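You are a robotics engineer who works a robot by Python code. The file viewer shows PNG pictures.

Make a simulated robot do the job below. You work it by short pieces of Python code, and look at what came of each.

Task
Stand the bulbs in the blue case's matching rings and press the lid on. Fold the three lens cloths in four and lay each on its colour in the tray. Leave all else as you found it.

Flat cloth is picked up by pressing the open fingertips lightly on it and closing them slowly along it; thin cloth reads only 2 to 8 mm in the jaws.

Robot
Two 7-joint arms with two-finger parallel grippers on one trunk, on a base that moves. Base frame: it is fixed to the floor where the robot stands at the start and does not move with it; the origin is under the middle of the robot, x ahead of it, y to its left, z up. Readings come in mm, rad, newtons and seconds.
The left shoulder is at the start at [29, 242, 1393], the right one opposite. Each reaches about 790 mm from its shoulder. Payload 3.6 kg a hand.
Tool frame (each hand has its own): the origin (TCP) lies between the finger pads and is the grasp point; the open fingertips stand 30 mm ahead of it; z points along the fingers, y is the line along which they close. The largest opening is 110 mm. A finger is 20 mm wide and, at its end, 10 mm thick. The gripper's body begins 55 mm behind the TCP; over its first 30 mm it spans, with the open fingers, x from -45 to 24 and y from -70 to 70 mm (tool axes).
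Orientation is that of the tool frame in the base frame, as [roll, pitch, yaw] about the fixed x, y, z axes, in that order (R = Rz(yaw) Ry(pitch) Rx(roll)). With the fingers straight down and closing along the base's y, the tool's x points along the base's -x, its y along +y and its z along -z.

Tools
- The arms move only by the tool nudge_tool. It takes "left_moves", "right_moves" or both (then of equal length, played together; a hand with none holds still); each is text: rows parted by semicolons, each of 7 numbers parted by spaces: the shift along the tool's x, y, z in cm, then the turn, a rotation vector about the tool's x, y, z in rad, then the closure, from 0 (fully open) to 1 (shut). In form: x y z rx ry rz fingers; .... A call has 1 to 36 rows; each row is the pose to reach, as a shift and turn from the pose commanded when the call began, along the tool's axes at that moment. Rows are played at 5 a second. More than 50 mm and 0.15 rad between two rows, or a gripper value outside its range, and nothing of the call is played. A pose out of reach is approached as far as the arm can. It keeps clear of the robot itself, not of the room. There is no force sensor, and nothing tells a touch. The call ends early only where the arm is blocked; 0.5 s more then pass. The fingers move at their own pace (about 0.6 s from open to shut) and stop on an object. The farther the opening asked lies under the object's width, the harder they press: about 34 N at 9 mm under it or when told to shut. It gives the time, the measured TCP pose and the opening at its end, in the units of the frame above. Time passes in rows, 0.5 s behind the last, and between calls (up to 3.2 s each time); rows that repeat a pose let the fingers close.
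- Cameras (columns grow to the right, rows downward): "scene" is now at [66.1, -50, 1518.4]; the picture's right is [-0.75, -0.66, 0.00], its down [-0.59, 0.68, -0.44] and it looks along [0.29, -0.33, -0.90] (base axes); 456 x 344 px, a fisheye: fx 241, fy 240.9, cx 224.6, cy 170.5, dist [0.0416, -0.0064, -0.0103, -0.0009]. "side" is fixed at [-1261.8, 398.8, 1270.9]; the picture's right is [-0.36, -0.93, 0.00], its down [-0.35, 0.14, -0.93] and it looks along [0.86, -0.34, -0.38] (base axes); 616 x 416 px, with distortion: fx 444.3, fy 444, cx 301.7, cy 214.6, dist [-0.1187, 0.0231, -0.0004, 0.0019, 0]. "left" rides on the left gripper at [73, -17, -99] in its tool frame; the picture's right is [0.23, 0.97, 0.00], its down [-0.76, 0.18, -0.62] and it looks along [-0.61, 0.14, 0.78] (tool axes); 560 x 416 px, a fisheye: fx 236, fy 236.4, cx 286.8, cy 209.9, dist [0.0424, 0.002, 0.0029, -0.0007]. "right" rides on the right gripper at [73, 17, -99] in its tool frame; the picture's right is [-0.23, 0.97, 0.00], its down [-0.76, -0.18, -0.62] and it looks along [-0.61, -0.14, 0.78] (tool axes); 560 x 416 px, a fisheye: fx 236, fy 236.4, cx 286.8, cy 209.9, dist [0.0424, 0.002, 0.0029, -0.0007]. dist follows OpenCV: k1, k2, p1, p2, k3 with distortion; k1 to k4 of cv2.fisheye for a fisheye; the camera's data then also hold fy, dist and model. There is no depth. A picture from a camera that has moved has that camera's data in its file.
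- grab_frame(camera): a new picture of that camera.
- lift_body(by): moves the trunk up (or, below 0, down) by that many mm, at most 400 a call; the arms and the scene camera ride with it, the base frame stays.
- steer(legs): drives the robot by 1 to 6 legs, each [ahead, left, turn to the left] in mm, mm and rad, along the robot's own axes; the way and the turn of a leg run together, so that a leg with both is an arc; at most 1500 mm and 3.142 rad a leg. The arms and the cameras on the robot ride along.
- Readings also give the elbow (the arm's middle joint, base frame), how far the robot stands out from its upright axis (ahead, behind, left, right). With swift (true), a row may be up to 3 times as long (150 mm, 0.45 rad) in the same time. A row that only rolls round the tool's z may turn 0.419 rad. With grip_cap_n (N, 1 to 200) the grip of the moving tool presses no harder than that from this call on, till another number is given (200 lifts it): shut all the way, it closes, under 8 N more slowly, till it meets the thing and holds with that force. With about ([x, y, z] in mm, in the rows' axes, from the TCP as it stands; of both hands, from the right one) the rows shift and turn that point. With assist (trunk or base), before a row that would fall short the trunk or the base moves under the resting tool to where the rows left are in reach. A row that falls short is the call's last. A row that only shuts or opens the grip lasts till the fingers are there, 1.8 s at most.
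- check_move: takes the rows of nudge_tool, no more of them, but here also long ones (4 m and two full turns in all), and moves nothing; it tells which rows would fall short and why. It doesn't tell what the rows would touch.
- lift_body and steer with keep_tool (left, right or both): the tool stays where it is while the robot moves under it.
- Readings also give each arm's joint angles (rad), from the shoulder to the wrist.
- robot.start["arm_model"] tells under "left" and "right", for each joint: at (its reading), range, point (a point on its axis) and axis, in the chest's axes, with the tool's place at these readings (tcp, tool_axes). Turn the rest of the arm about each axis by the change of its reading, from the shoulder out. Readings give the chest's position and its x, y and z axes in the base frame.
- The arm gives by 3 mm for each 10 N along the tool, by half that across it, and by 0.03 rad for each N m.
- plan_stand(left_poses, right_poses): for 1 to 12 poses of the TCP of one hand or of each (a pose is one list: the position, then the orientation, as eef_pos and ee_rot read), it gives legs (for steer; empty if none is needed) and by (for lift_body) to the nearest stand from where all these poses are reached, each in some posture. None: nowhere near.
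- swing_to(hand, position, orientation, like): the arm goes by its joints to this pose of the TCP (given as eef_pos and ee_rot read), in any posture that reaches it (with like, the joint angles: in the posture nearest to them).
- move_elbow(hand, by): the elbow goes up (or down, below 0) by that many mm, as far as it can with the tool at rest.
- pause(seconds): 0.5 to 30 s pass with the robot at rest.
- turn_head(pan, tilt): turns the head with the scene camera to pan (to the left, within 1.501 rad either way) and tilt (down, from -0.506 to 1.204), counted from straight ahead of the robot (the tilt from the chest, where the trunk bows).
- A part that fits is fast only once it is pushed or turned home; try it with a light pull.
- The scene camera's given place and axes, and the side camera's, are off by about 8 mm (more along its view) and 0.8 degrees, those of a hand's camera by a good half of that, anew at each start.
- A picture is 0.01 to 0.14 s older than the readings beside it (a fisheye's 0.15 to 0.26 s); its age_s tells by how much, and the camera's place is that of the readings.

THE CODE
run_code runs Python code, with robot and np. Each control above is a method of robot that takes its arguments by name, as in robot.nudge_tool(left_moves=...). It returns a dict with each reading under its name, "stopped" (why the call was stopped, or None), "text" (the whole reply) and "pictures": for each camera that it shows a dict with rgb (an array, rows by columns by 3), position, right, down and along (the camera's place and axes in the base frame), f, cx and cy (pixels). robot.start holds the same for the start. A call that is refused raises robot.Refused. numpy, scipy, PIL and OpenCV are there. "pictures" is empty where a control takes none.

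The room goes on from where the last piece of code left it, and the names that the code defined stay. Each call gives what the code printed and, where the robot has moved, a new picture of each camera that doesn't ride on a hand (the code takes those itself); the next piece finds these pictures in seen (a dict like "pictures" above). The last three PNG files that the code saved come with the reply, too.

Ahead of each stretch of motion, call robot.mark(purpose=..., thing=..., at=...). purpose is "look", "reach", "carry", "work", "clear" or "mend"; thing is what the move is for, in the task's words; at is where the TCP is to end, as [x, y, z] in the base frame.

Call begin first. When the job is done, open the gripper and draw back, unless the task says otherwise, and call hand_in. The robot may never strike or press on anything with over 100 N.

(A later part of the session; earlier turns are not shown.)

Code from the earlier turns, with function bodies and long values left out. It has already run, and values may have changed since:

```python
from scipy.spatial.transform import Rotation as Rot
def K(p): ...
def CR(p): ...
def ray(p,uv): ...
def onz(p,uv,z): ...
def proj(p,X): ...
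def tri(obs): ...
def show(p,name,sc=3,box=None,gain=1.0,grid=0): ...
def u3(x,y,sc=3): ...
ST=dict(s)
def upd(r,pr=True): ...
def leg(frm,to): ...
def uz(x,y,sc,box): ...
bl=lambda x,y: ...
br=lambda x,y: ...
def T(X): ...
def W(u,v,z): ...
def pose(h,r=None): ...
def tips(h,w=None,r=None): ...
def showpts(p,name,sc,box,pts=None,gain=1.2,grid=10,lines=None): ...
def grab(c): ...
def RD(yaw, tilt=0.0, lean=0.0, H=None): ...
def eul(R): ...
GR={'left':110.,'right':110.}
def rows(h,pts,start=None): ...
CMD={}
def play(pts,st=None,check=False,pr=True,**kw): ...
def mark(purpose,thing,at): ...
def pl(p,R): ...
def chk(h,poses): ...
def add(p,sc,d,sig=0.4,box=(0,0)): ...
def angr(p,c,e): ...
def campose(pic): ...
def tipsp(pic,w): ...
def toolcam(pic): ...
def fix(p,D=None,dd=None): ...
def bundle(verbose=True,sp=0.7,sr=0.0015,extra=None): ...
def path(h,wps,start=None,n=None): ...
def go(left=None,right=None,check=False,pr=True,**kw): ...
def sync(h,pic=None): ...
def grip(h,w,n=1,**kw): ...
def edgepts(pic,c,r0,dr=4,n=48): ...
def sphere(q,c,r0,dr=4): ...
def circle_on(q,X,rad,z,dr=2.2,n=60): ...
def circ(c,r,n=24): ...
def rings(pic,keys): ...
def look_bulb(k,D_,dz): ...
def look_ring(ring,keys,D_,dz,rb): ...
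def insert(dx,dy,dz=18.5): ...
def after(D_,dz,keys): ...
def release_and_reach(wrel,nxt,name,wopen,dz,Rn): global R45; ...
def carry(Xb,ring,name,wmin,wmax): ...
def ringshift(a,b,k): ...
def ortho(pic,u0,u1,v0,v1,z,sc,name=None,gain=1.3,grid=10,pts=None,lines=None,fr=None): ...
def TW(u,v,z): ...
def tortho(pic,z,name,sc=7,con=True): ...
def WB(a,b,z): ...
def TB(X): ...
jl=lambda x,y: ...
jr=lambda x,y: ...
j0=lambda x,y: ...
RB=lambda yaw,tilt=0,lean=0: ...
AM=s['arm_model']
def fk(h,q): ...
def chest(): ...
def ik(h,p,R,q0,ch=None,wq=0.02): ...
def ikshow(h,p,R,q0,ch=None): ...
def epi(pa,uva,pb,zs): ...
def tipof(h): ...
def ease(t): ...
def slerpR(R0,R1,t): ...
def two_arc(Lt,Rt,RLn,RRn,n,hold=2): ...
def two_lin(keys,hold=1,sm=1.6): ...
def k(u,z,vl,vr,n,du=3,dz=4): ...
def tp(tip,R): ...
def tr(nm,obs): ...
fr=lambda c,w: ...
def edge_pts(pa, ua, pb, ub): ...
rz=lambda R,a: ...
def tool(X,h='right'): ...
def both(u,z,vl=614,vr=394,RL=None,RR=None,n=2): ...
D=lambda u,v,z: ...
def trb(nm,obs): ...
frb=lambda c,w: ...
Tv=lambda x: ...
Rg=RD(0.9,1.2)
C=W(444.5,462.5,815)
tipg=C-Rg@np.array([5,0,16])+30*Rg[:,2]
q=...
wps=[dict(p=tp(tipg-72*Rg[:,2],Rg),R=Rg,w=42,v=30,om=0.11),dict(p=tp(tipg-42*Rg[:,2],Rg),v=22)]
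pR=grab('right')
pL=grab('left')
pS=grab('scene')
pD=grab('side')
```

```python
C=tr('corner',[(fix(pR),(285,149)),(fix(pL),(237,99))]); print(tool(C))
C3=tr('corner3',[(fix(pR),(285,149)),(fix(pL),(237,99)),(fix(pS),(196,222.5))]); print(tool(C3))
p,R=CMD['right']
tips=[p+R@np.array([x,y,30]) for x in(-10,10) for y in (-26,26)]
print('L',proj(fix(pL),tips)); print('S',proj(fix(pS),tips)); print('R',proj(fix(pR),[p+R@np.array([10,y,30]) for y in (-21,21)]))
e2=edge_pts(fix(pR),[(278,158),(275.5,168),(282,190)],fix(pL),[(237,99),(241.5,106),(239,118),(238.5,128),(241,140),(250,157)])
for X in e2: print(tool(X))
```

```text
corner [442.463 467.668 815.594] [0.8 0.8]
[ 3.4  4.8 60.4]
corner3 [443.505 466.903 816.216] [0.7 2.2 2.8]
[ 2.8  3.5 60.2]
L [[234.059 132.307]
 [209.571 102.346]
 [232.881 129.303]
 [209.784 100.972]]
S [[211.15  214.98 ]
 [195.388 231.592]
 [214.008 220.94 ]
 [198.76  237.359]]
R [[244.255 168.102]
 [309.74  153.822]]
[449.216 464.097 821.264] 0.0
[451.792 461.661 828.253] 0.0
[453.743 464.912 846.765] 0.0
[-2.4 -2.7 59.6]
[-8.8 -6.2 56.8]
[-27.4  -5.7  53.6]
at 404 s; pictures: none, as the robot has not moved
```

```python
p,R=CMD['right']
pg=p+R@np.array([-2.5,0,44.5])
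mark('reach','purple lens cloth, free corner',pg)
pts=[(p+(pg-p)*t,R,42) for t in (0.35,0.8,1.0)]+[(pg,R,0)]
r=play({'right':pts},dict(CMD))
pR=grab('right'); pL=grab('left'); pS=grab('scene'); pD=grab('side')
show(pR,'a.png',4,(190,40,390,260),1.5,10); show(pL,'b.png',6,(190,50,345,200),1.3,10); show(pS,'c.png',7,(150,125,270,265),1.5,10)
```

```text
t 406.9 right at [438.399 455.63  828.   ] err [0.031 0.858 1.118] roterr [-0.421 -0.    -0.199] w 1.8 stop None
at 407 s; pictures: scene, side, a.png, b.png, c.png
```

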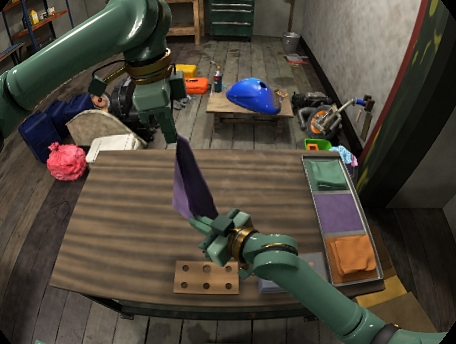

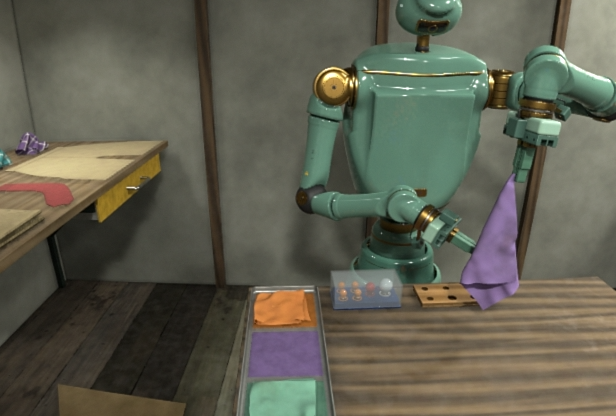

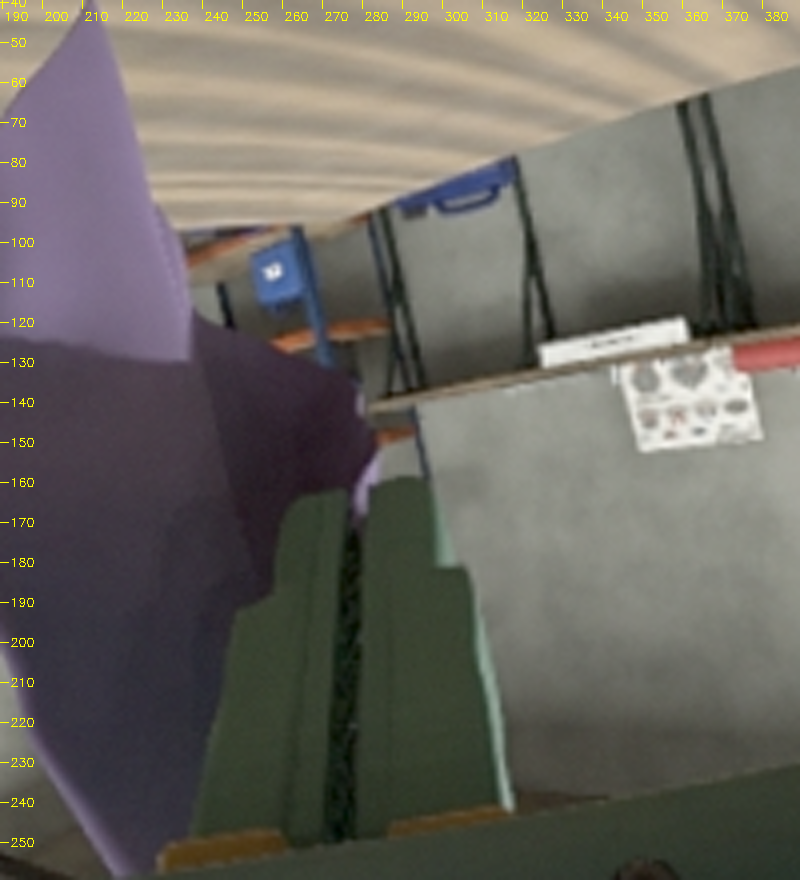

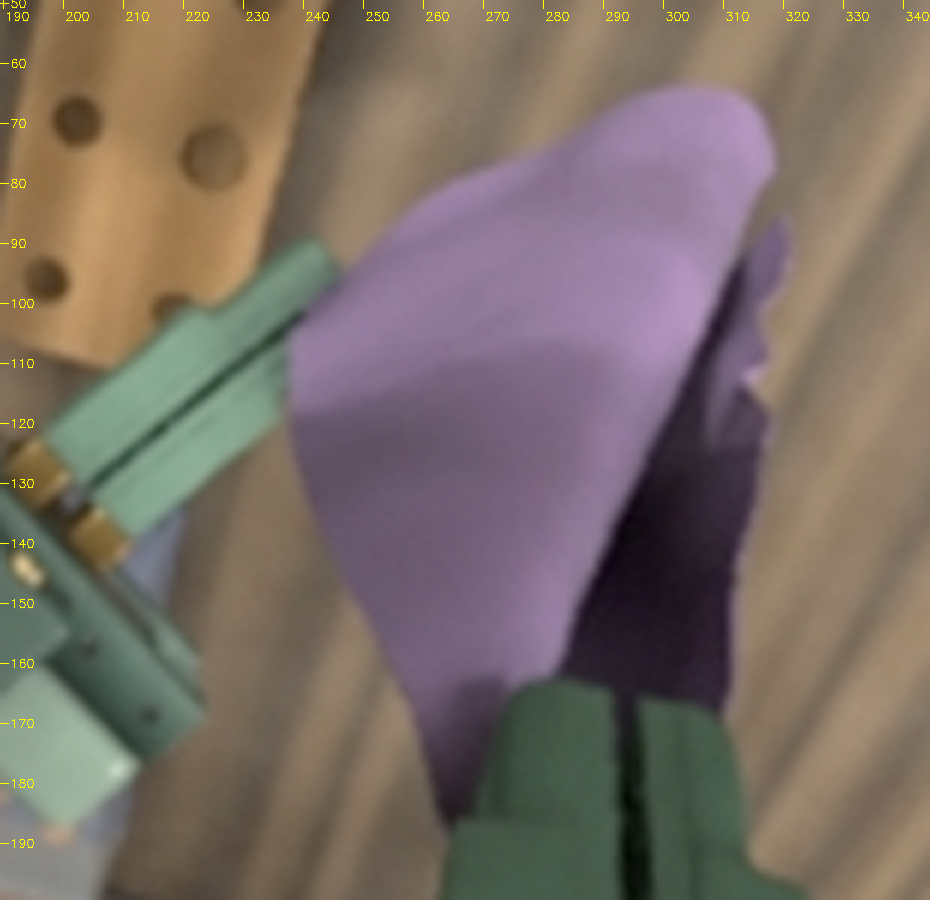

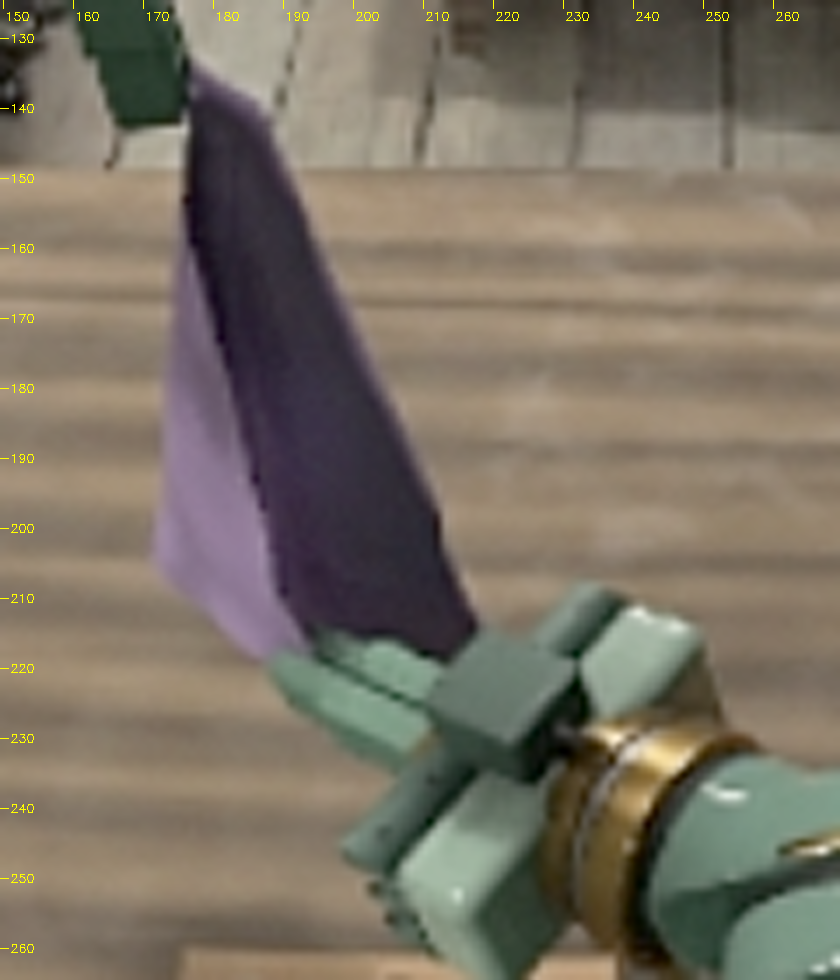

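```python
def RLt(t,y0=-1.45,y1=1.57,t0=0.1,t1=0.7):
    # yaw about the vertical, then a lean of the fingers toward -v
    ax=D(1,0,0); ax=ax/np.linalg.norm(ax)
    return Rot.from_rotvec(-ax*(t0+(t1-t0)*t)).as_matrix()@RD(y0+(y1-y0)*t,0)
print(np.degrees(Rot.from_matrix(RLt(1).T@RD(1.57,-0.7)).magnitude()),np.degrees(Rot.from_matrix(RLt(0).T@CMD['left'][1]).magnitude()))
RLn=RD(1.57,-0.7); RRn=RD(1.57,0.3)
n=14
Lt,Rt=W(570,610,925),W(570,396,925)
pts=two_arc(Lt,Rt,RLn,RRn,n,hold=1)
L0=tipof('left')
for i in range(len(pts['left'])):
    t=ease(min(1,(i+1)/n)); Ra=RLt(t); L=L0+(Lt-L0)*t
    pts['left'][i]=(L-30*Ra[:,2],Ra,GR['left'])
prev=CMD['left'][1]
for (pl,Rl,_),(pr_,Rr,_) in zip(pts['left'],pts['right']):
    cl=pl+Rl@np.array([5,1,16]); cr=pr_+Rr@np.array([5,0,16])
    print(T(pl+30*Rl[:,2]).round(),T(pr_+30*Rr[:,2]).round(),round(np.linalg.norm(cl-cr)),round(Rot.from_matrix(prev.T@Rl).magnitude(),2)); prev=Rl
r=play(pts,dict(CMD),check=True)
```

```text
0.03129022278283972 0.6914041305090547
[ 511.  502. 1009.] [457. 474. 816.] 220 0.05
[ 513.  506. 1005.] [460. 467. 815.] 219 0.13
[ 517.  513. 1000.] [465. 456. 815.] 218 0.19
[522. 522. 993.] [473. 444. 818.] 216 0.25
[527. 532. 985.] [482. 431. 823.] 215 0.29
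[534. 543. 977.] [493. 419. 831.] 214 0.31
[540. 555. 968.] [505. 408. 842.] 214 0.33
[546. 567. 958.] [517. 400. 855.] 215 0.33
[553. 578. 950.] [530. 395. 870.] 218 0.31
[558. 588. 942.] [542. 392. 886.] 220 0.29
[563. 597. 935.] [553. 392. 901.] 223 0.25
[567. 604. 930.] [562. 393. 913.] 226 0.19
[569. 608. 926.] [568. 395. 922.] 228 0.13
[570. 610. 925.] [570. 396. 925.] 228 0.04
[570. 610. 925.] [570. 396. 925.] 228 0.0
15 rows: every row is in reach
at 408 s; pictures: scene, side
```

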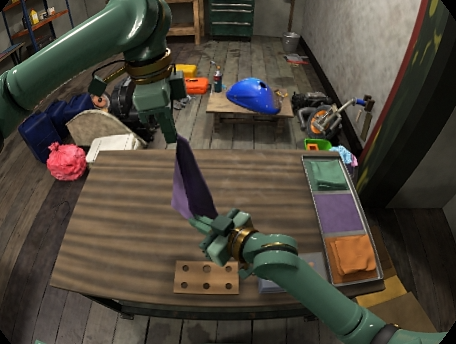

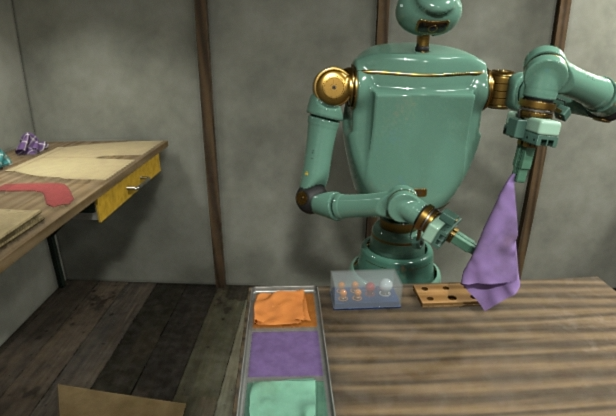

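```python
Lt,Rt=W(570,605,925),W(570,396,925)
pts=two_arc(Lt,Rt,RLn,RRn,n,hold=1)
for i in range(len(pts['left'])):
    t=ease(min(1,(i+1)/n)); Ra=RLt(t); L=L0+(Lt-L0)*t
    pts['left'][i]=(L-30*Ra[:,2],Ra,GR['left'])
mark('work','purple lens cloth, spread between the hands',pts['right'][-1][0])
r=play(pts,dict(CMD),swift=True)
pR=grab('right'); pL=grab('left'); pS=grab('scene'); pD=grab('side')
show(pD,'a.png',5,(400,140,616,360),1.3,10); show(pL,'b.png',2,None,1.3,20); show(pS,'c.png',6,(130,90,290,230),1.5,10)
```

```text
t 411.8 left at [571.59  620.052 947.4  ] err [ 1.59  -4.275 -0.545] roterr [-0.216  0.86  -0.165] w 1.4 stop None
t 411.8 right at [568.486 392.634 953.5  ] err [-1.507  5.5   -0.16 ] roterr [-0.108 -0.516 -0.633] w 1.8 stop None
at 412 s; pictures: scene, side, a.png, b.png, c.png
```

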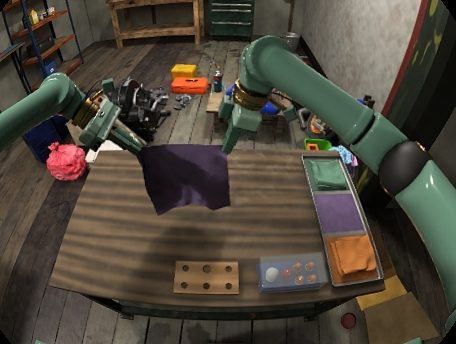

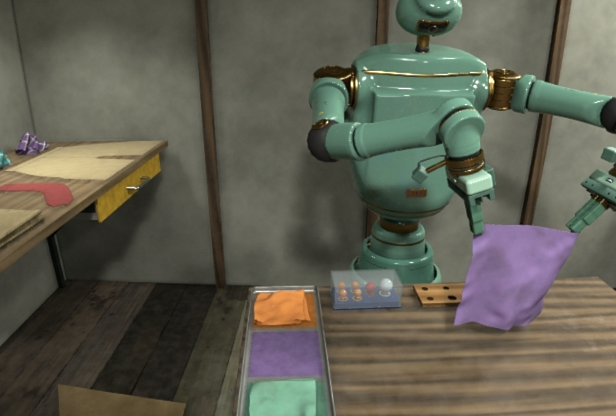

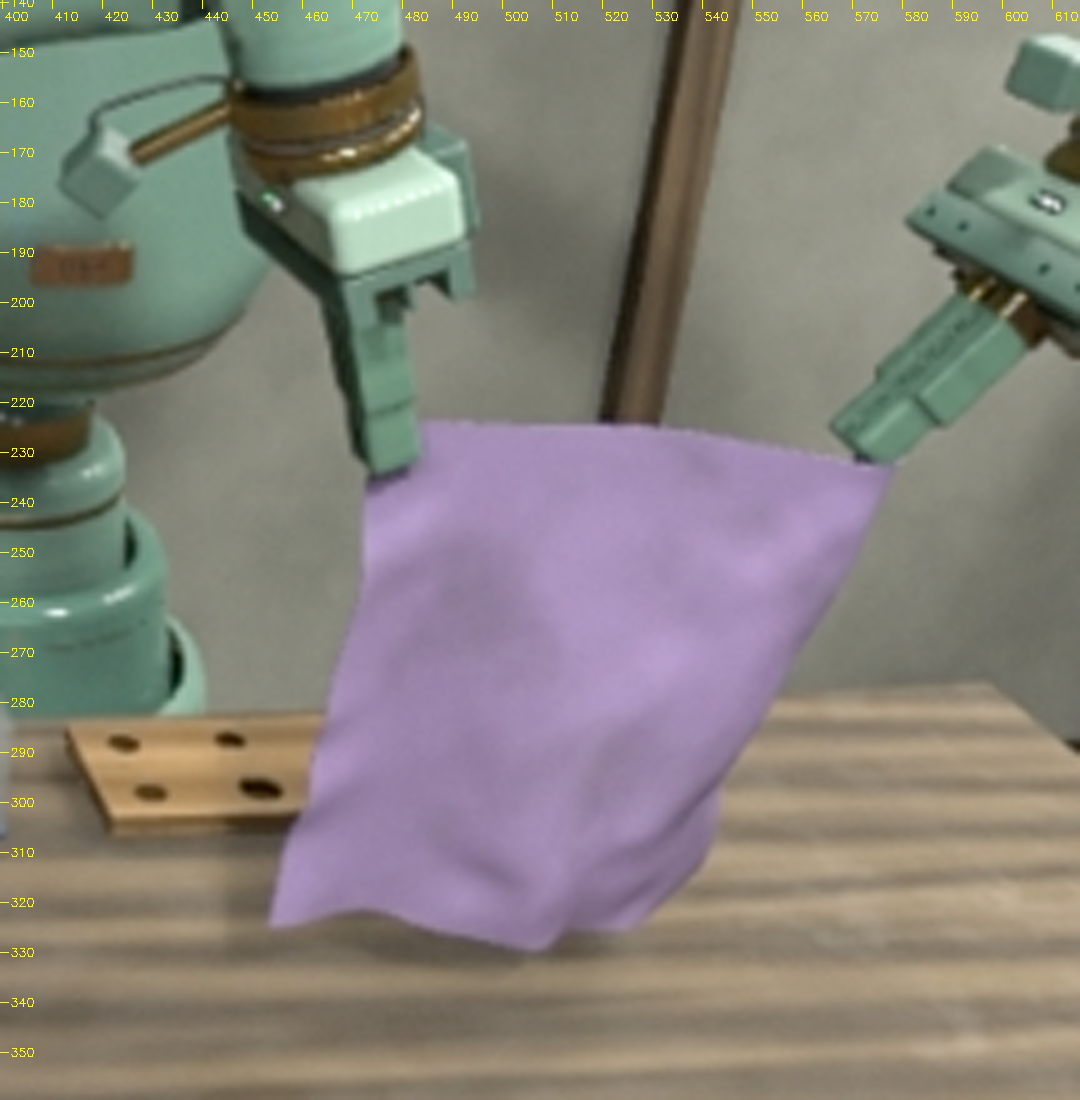

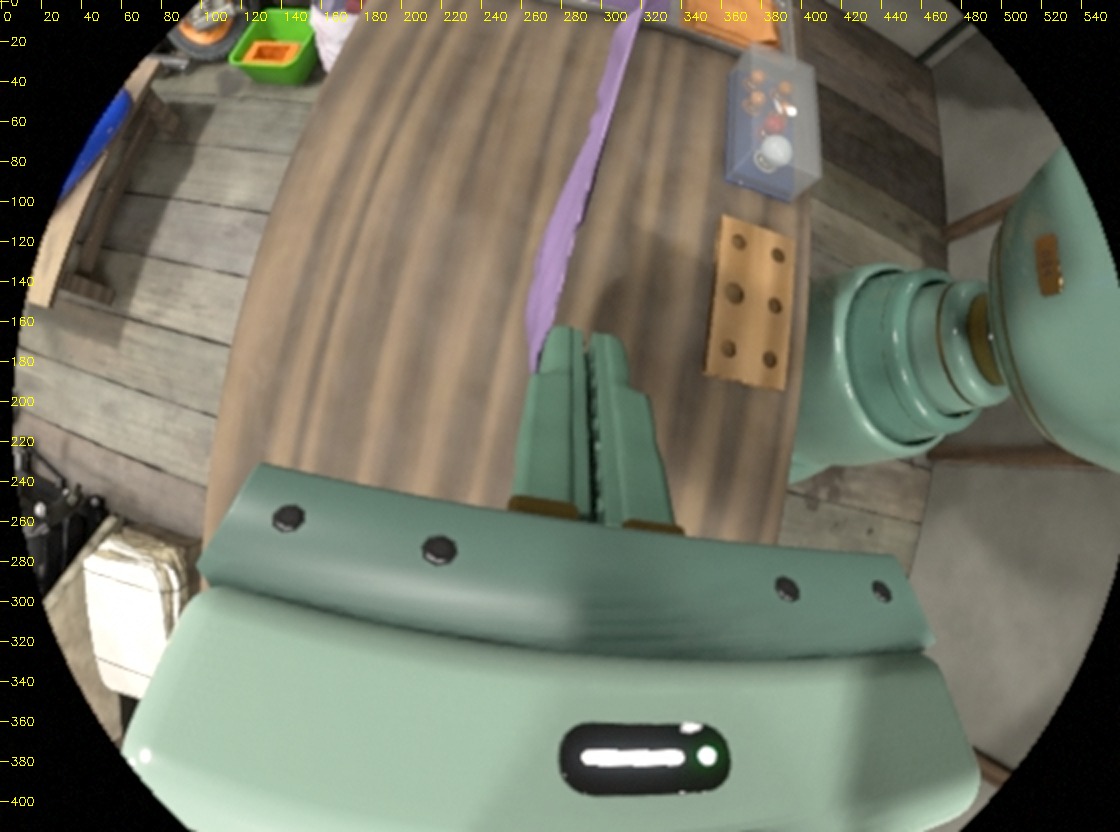

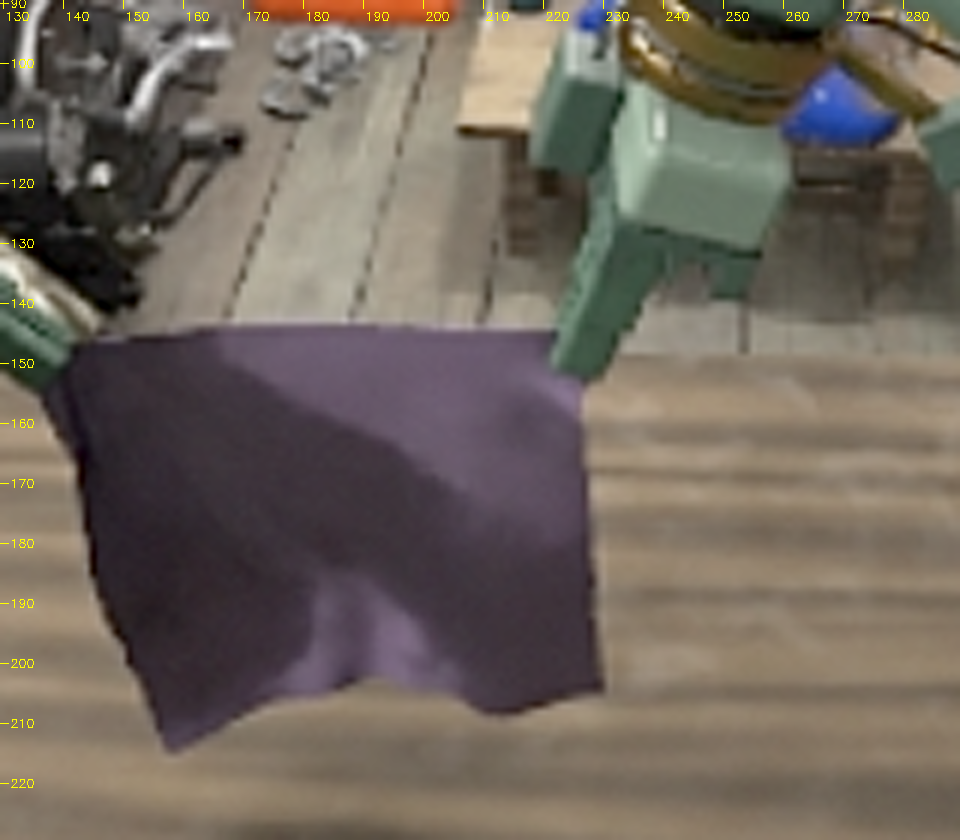

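```python
pR=grab('right'); pL=grab('left'); pS=grab('scene'); pD=grab('side')
for h,pic in(('left',pL),('right',pR)):
    p2,R2=campose(pic); print(h,T(p2-CMD[h][0]),np.degrees(Rot.from_matrix(CMD[h][1].T@R2).as_rotvec()), T(p2+30*R2[:,2]))
show(pD,'a.png',5,(400,140,616,360),1.3,10); show(pR,'b.png',2,None,1.3,20); show(pS,'c.png',6,(110,100,260,230),1.5,10)
```

```text
left [ 0.11  -3.428  0.284] [-0.177  0.864 -0.257] [570.017 601.228 925.578]
right [-2.097  3.772 -0.158] [-0.08  -0.617 -0.476] [567.86  400.08  924.939]
at 413 s; pictures: a.png, b.png, c.png
```

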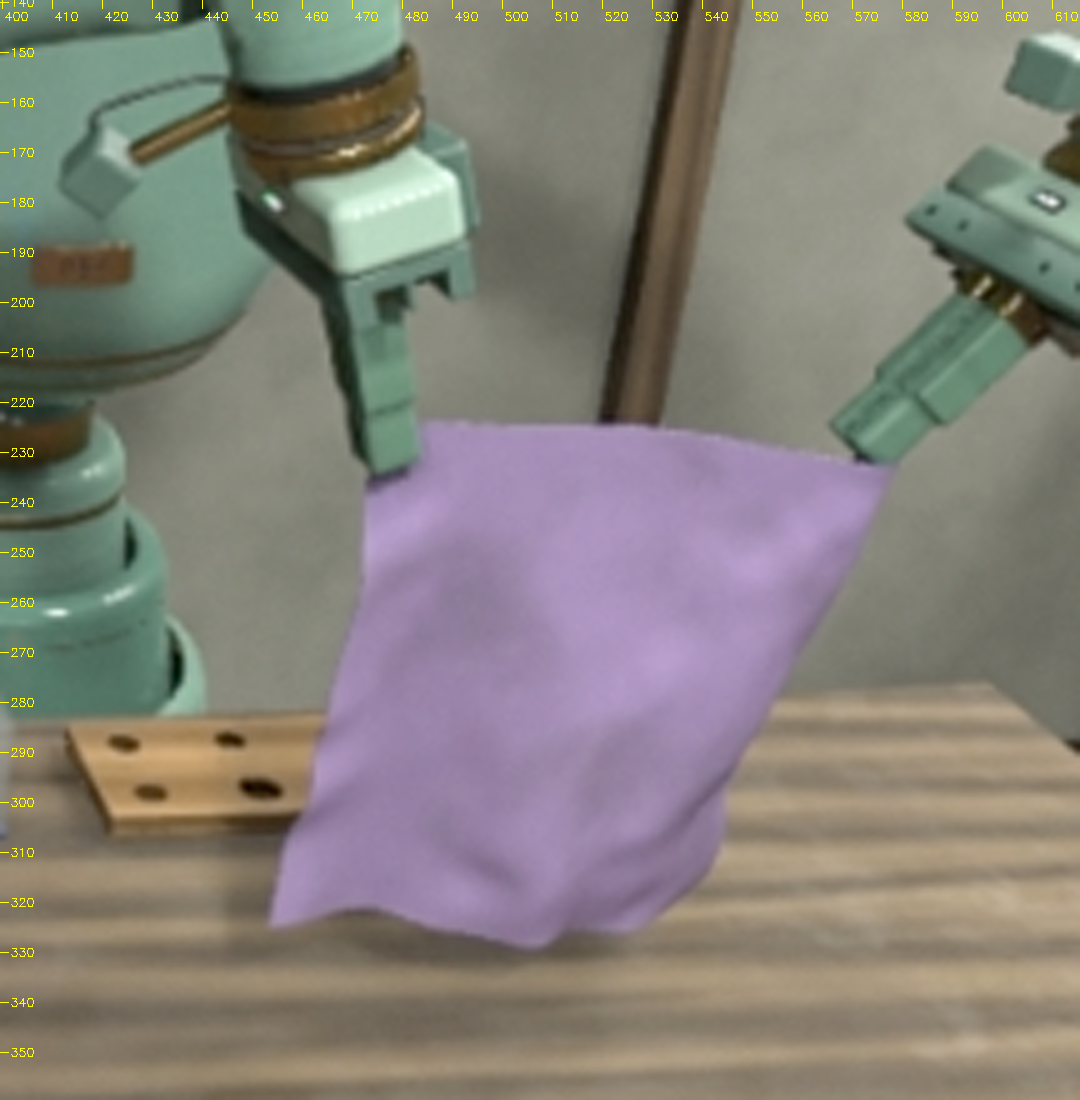

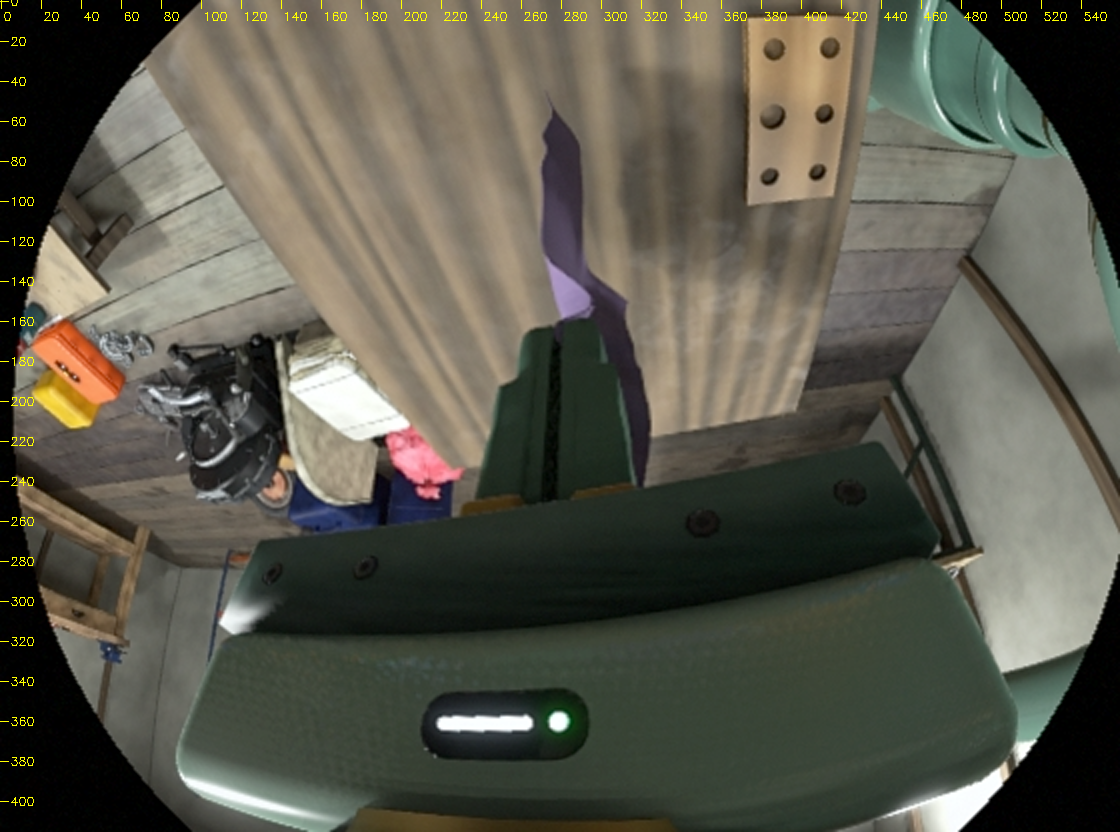

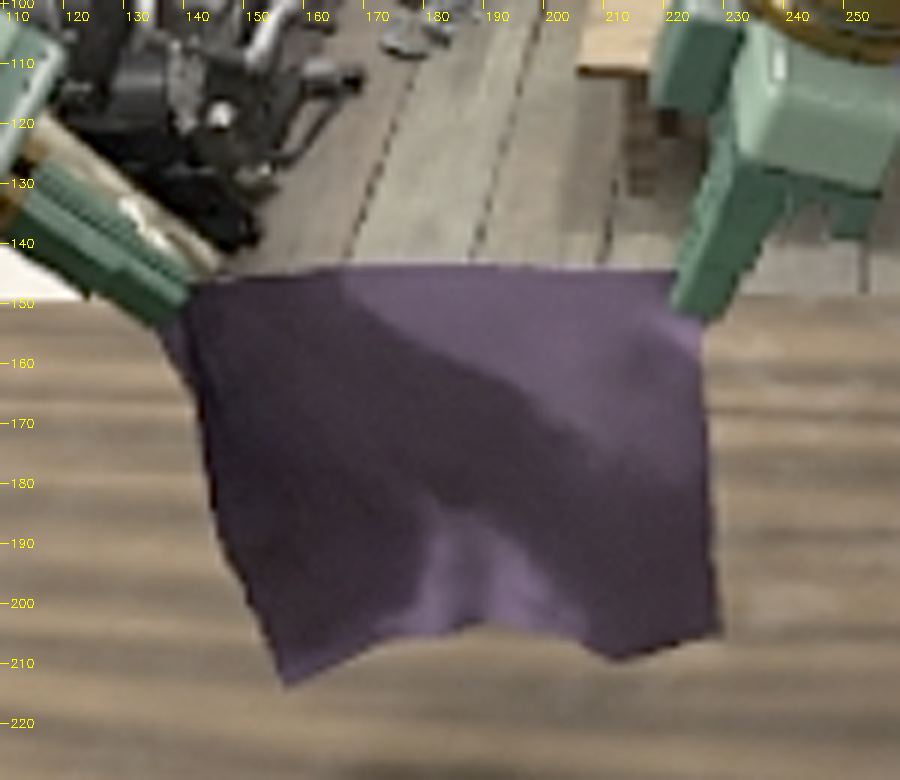

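```python
tr('RB',[(fix(pS),(229.5,205)),(fix(pD),(453.5,325)),(fix(pR),(274,48))])
X=tr('LB',[(fix(pS),(157,214)),(fix(pR),(313,151))]); print(proj(fix(pD),[X]))
tr('LT',[(fix(pS),(141,147)),(fix(pD),(579,232))])
tr('RT',[(fix(pS),(222,144.5)),(fix(pD),(483,224))])
show(pD,'a.png',14,(545,200,616,270),1.3,5); show(pS,'b.png',16,(110,125,170,185),2.0,5); show(pL,'c.png',8,(240,110,340,230),1.3,10)
```

```text
RB [565.597 387.263 701.471] [2.9 2.8 4.8]
LB [539.49  597.604 695.253] [0.3 0.3]
[[538.026 314.352]]
LT [589.901 601.66  920.817] [6.1 6.1]
RT [570.912 407.759 937.949] [2.7 2.7]
at 413 s; pictures: a.png, b.png, c.png
```

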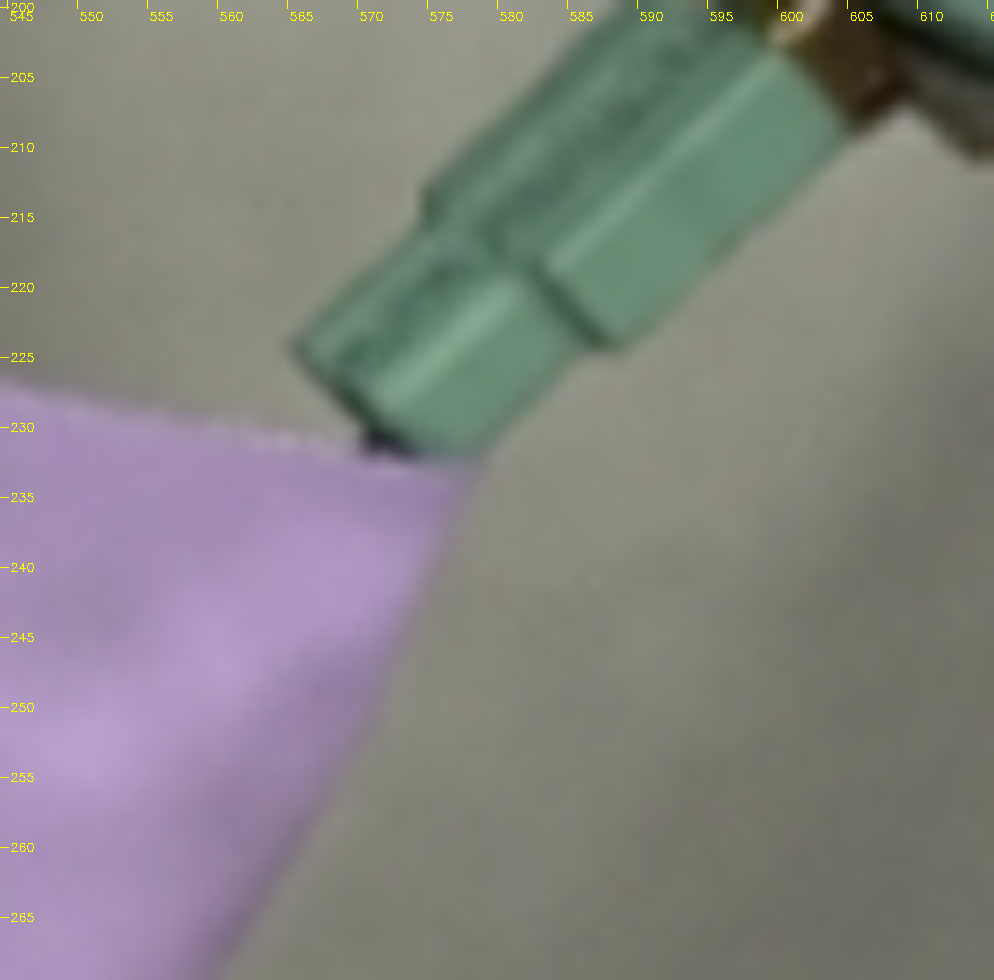

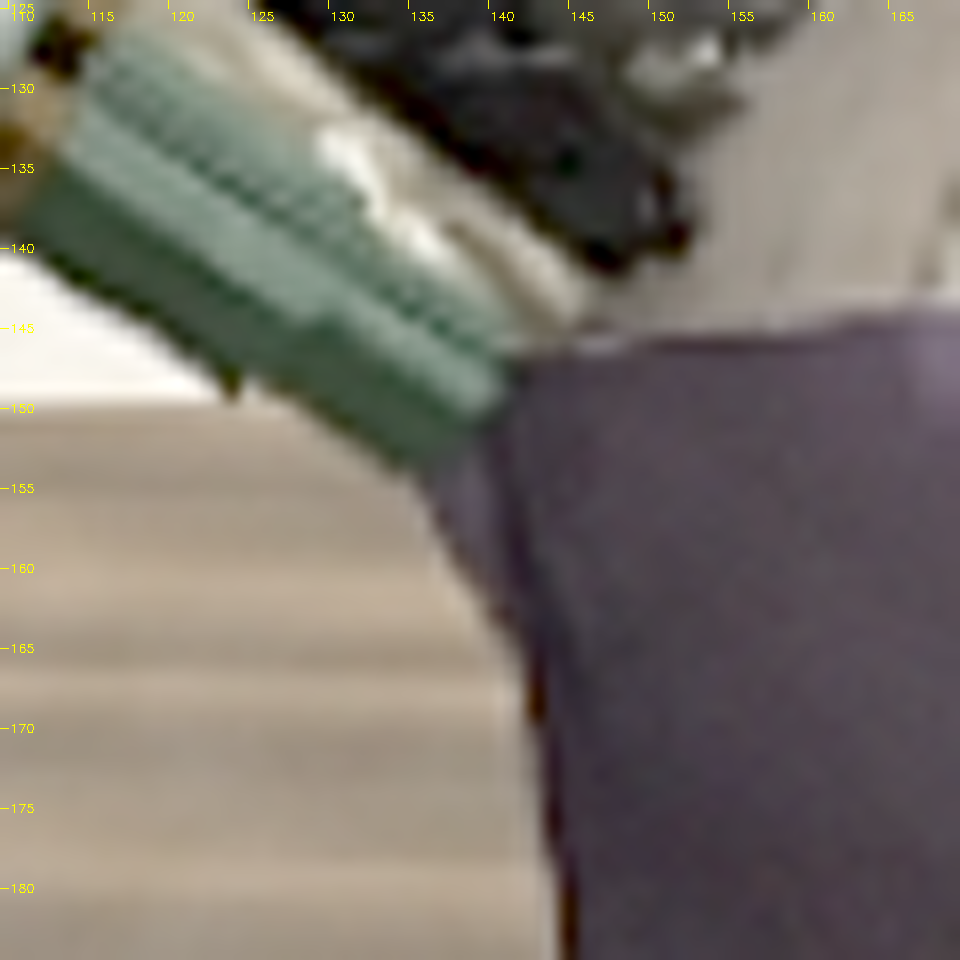

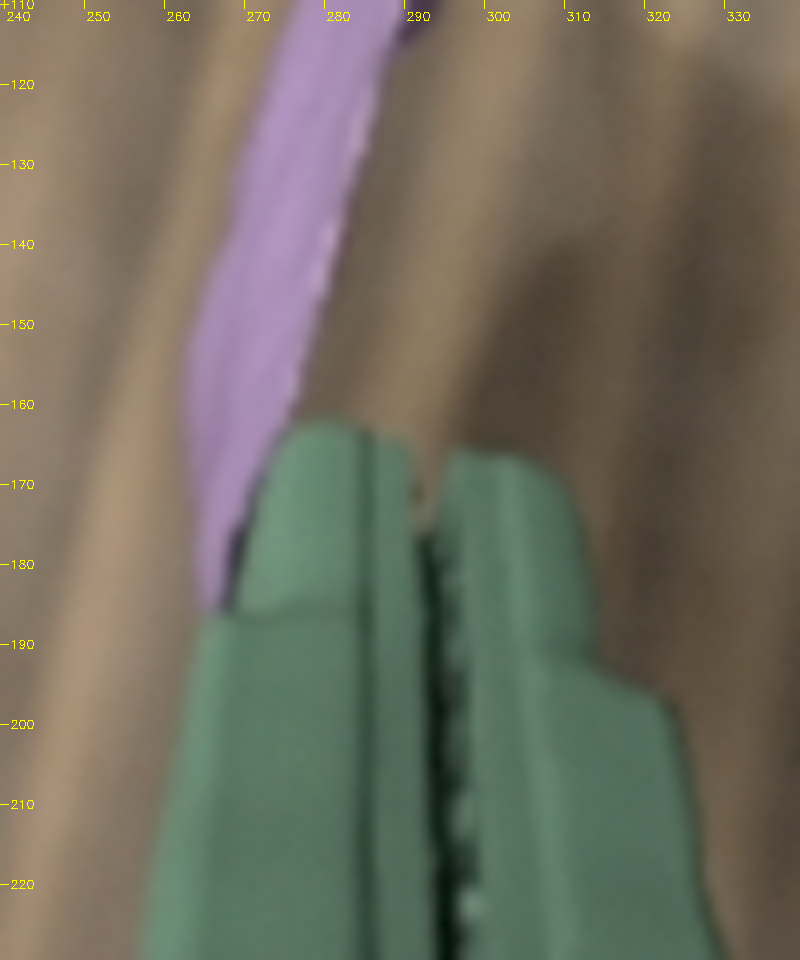

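```python
n=9
L0,R0=tipof('left'),tipof('right'); Lt,Rt=W(590,604,905),W(590,396,905)
pts={'left':[],'right':[]}
for i in list(range(1,n+1))+[n]:
    t=ease(i/n); Ra=RLt(t,1.57,-0.7,0.7,0.2); L=L0+(Lt-L0)*t-D(0,8,0)*np.sin(np.pi*min(1,t*1.3)); Rr=R0+(Rt-R0)*t
    pts['left'].append((L-30*Ra[:,2],Ra,GR['left'])); pts['right'].append((Rr-30*RRn[:,2],RRn,GR['right']))
mark('mend','purple lens cloth, unwrap the left corner',pts['left'][-1][0])
r=play(pts,dict(CMD),swift=True)
pR=grab('right'); pL=grab('left'); pS=grab('scene'); pD=grab('side')
show(pD,'a.png',5,(400,160,616,380),1.3,10); show(pL,'b.png',2,None,1.3,20); show(pS,'c.png',6,(110,100,260,230),1.8,10)
```

```text
t 415.2 left at [588.999 610.111 931.8  ] err [-1.001  0.151 -2.602] roterr [-0.097  0.327 -0.263] w 1.4 stop None
t 415.2 right at [591.061 386.767 934.5  ] err [ 1.068 -0.367  0.84 ] roterr [ 0.06  -0.001 -0.47 ] w 1.8 stop None
at 415 s; pictures: scene, side, a.png, b.png, c.png
```

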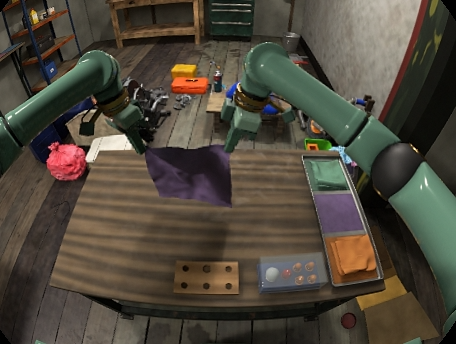

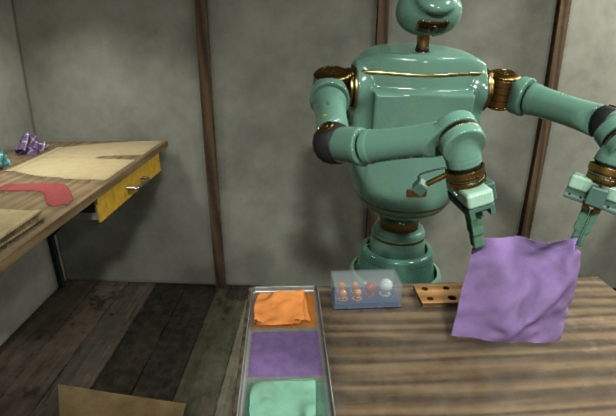

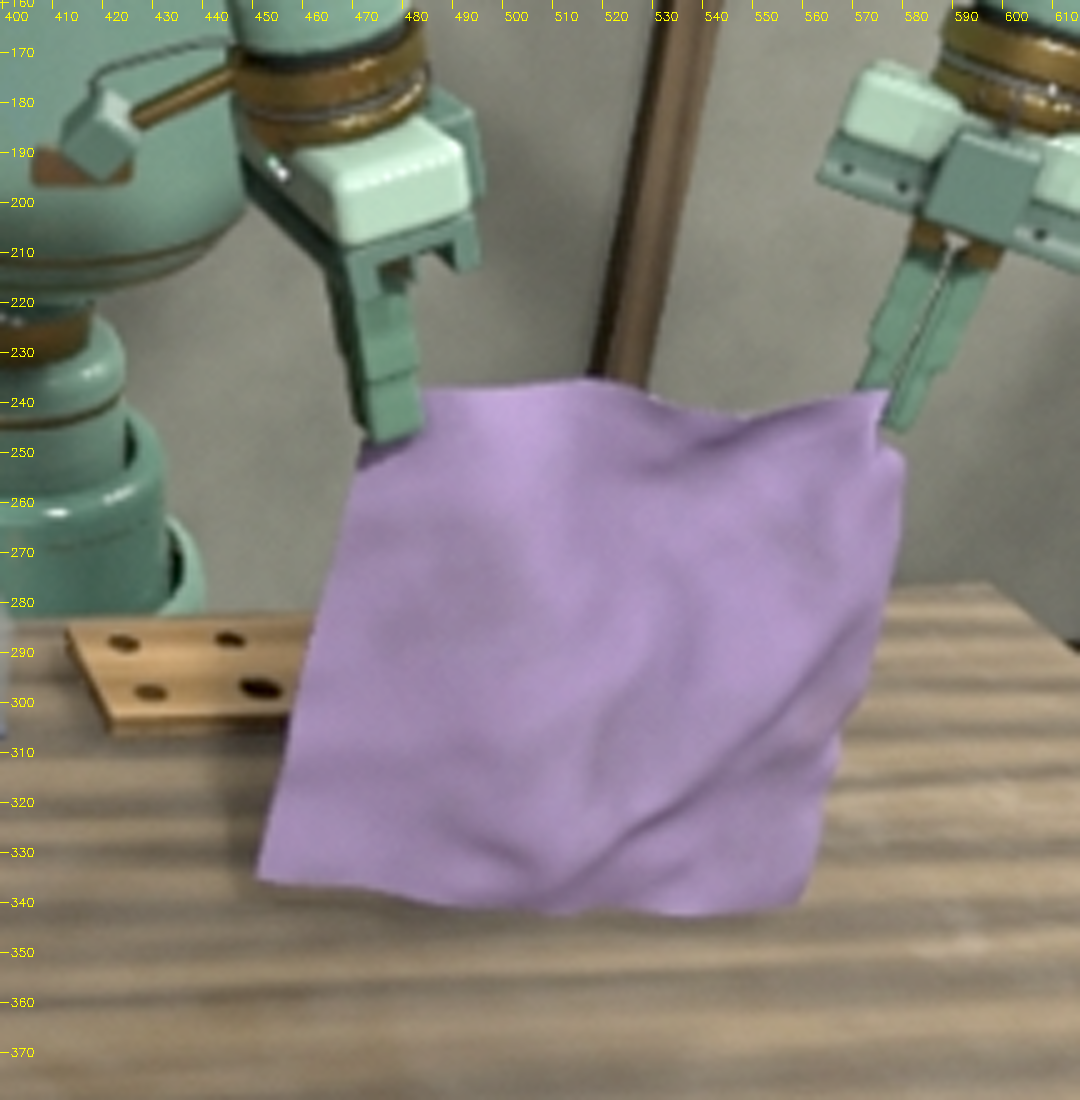

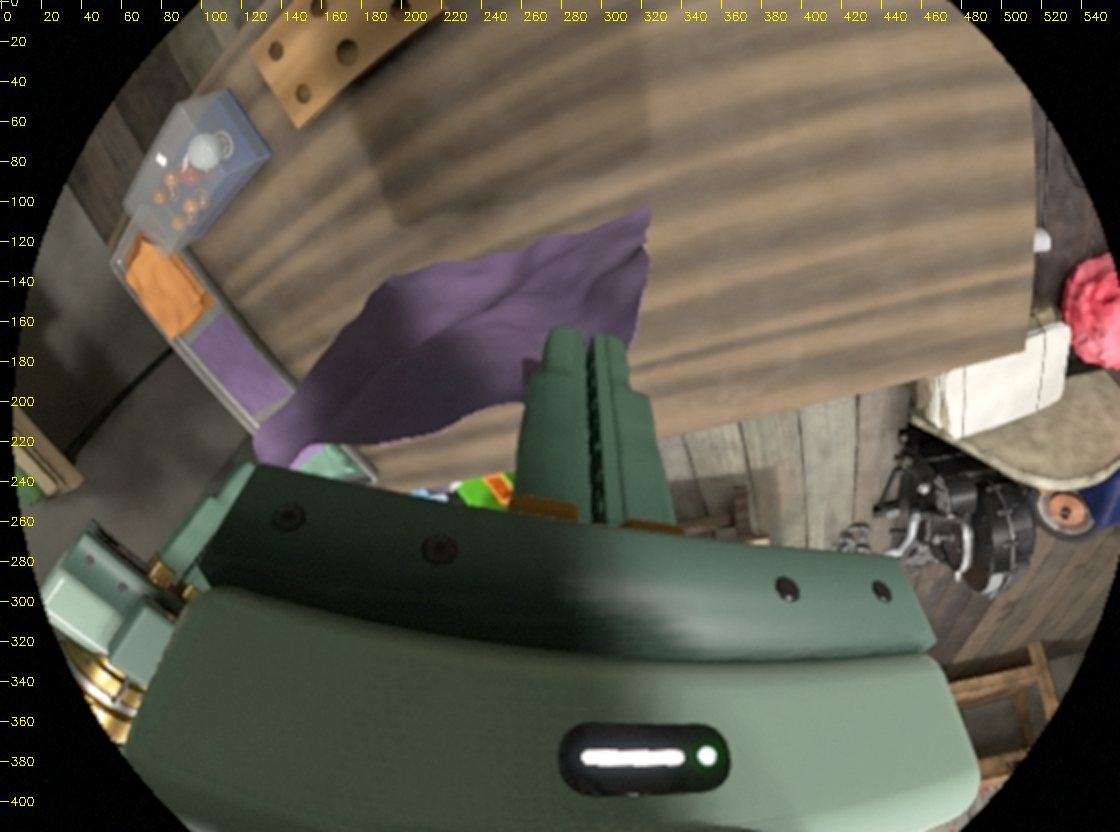

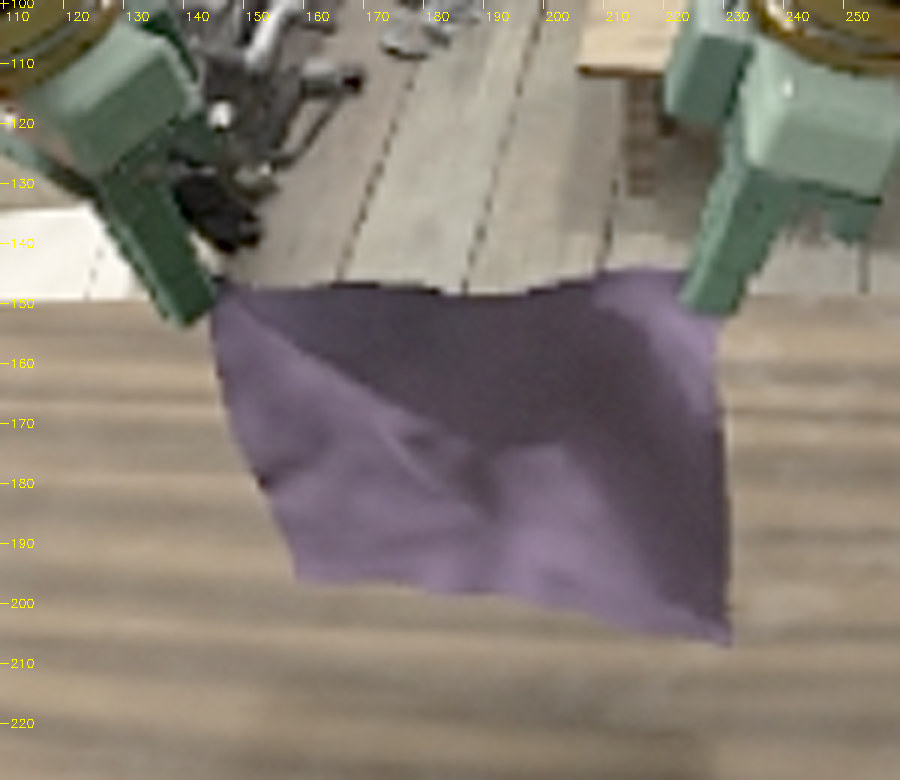

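```python
RLn=RD(-1.57,0.15); RRn=RD(1.57,0.3)
keys=[both(602,880,617,394,n=7),both(586,848,617,394,n=2),both(492,768,617,394,n=4),both(412,708,617,394,n=4)]
pts=two_lin(keys,hold=0)
r=play(pts,dict(CMD),check=True)
if 'every row' in r['text']:
    mark('work','purple lens cloth, lay its lower half on the table',pts['right'][-1][0])
    r=play(pts,dict(CMD))
    pR=grab('right'); pL=grab('left'); pS=grab('scene'); pD=grab('side')
    ortho(pD,380,700,340,680,646,3,'a.png',1.2,20); ortho(pL,380,700,340,680,646,3,'b.png',1.2,20); ortho(pR,380,700,340,680,646,3,'c.png',1.2,20)
```

```text
19 rows: every row is in reach
t 420.4 left at [412.618 620.578 735.9  ] err [ 0.622 -0.905 -1.763] roterr [0.054 0.115 0.136] w 1.4 stop None
t 420.4 right at [415.688 384.906 735.6  ] err [ 3.695 -0.229 -1.06 ] roterr [ 0.06  -0.001 -0.47 ] w 1.8 stop None
at 421 s; pictures: scene, side, a.png, b.png, c.png
```

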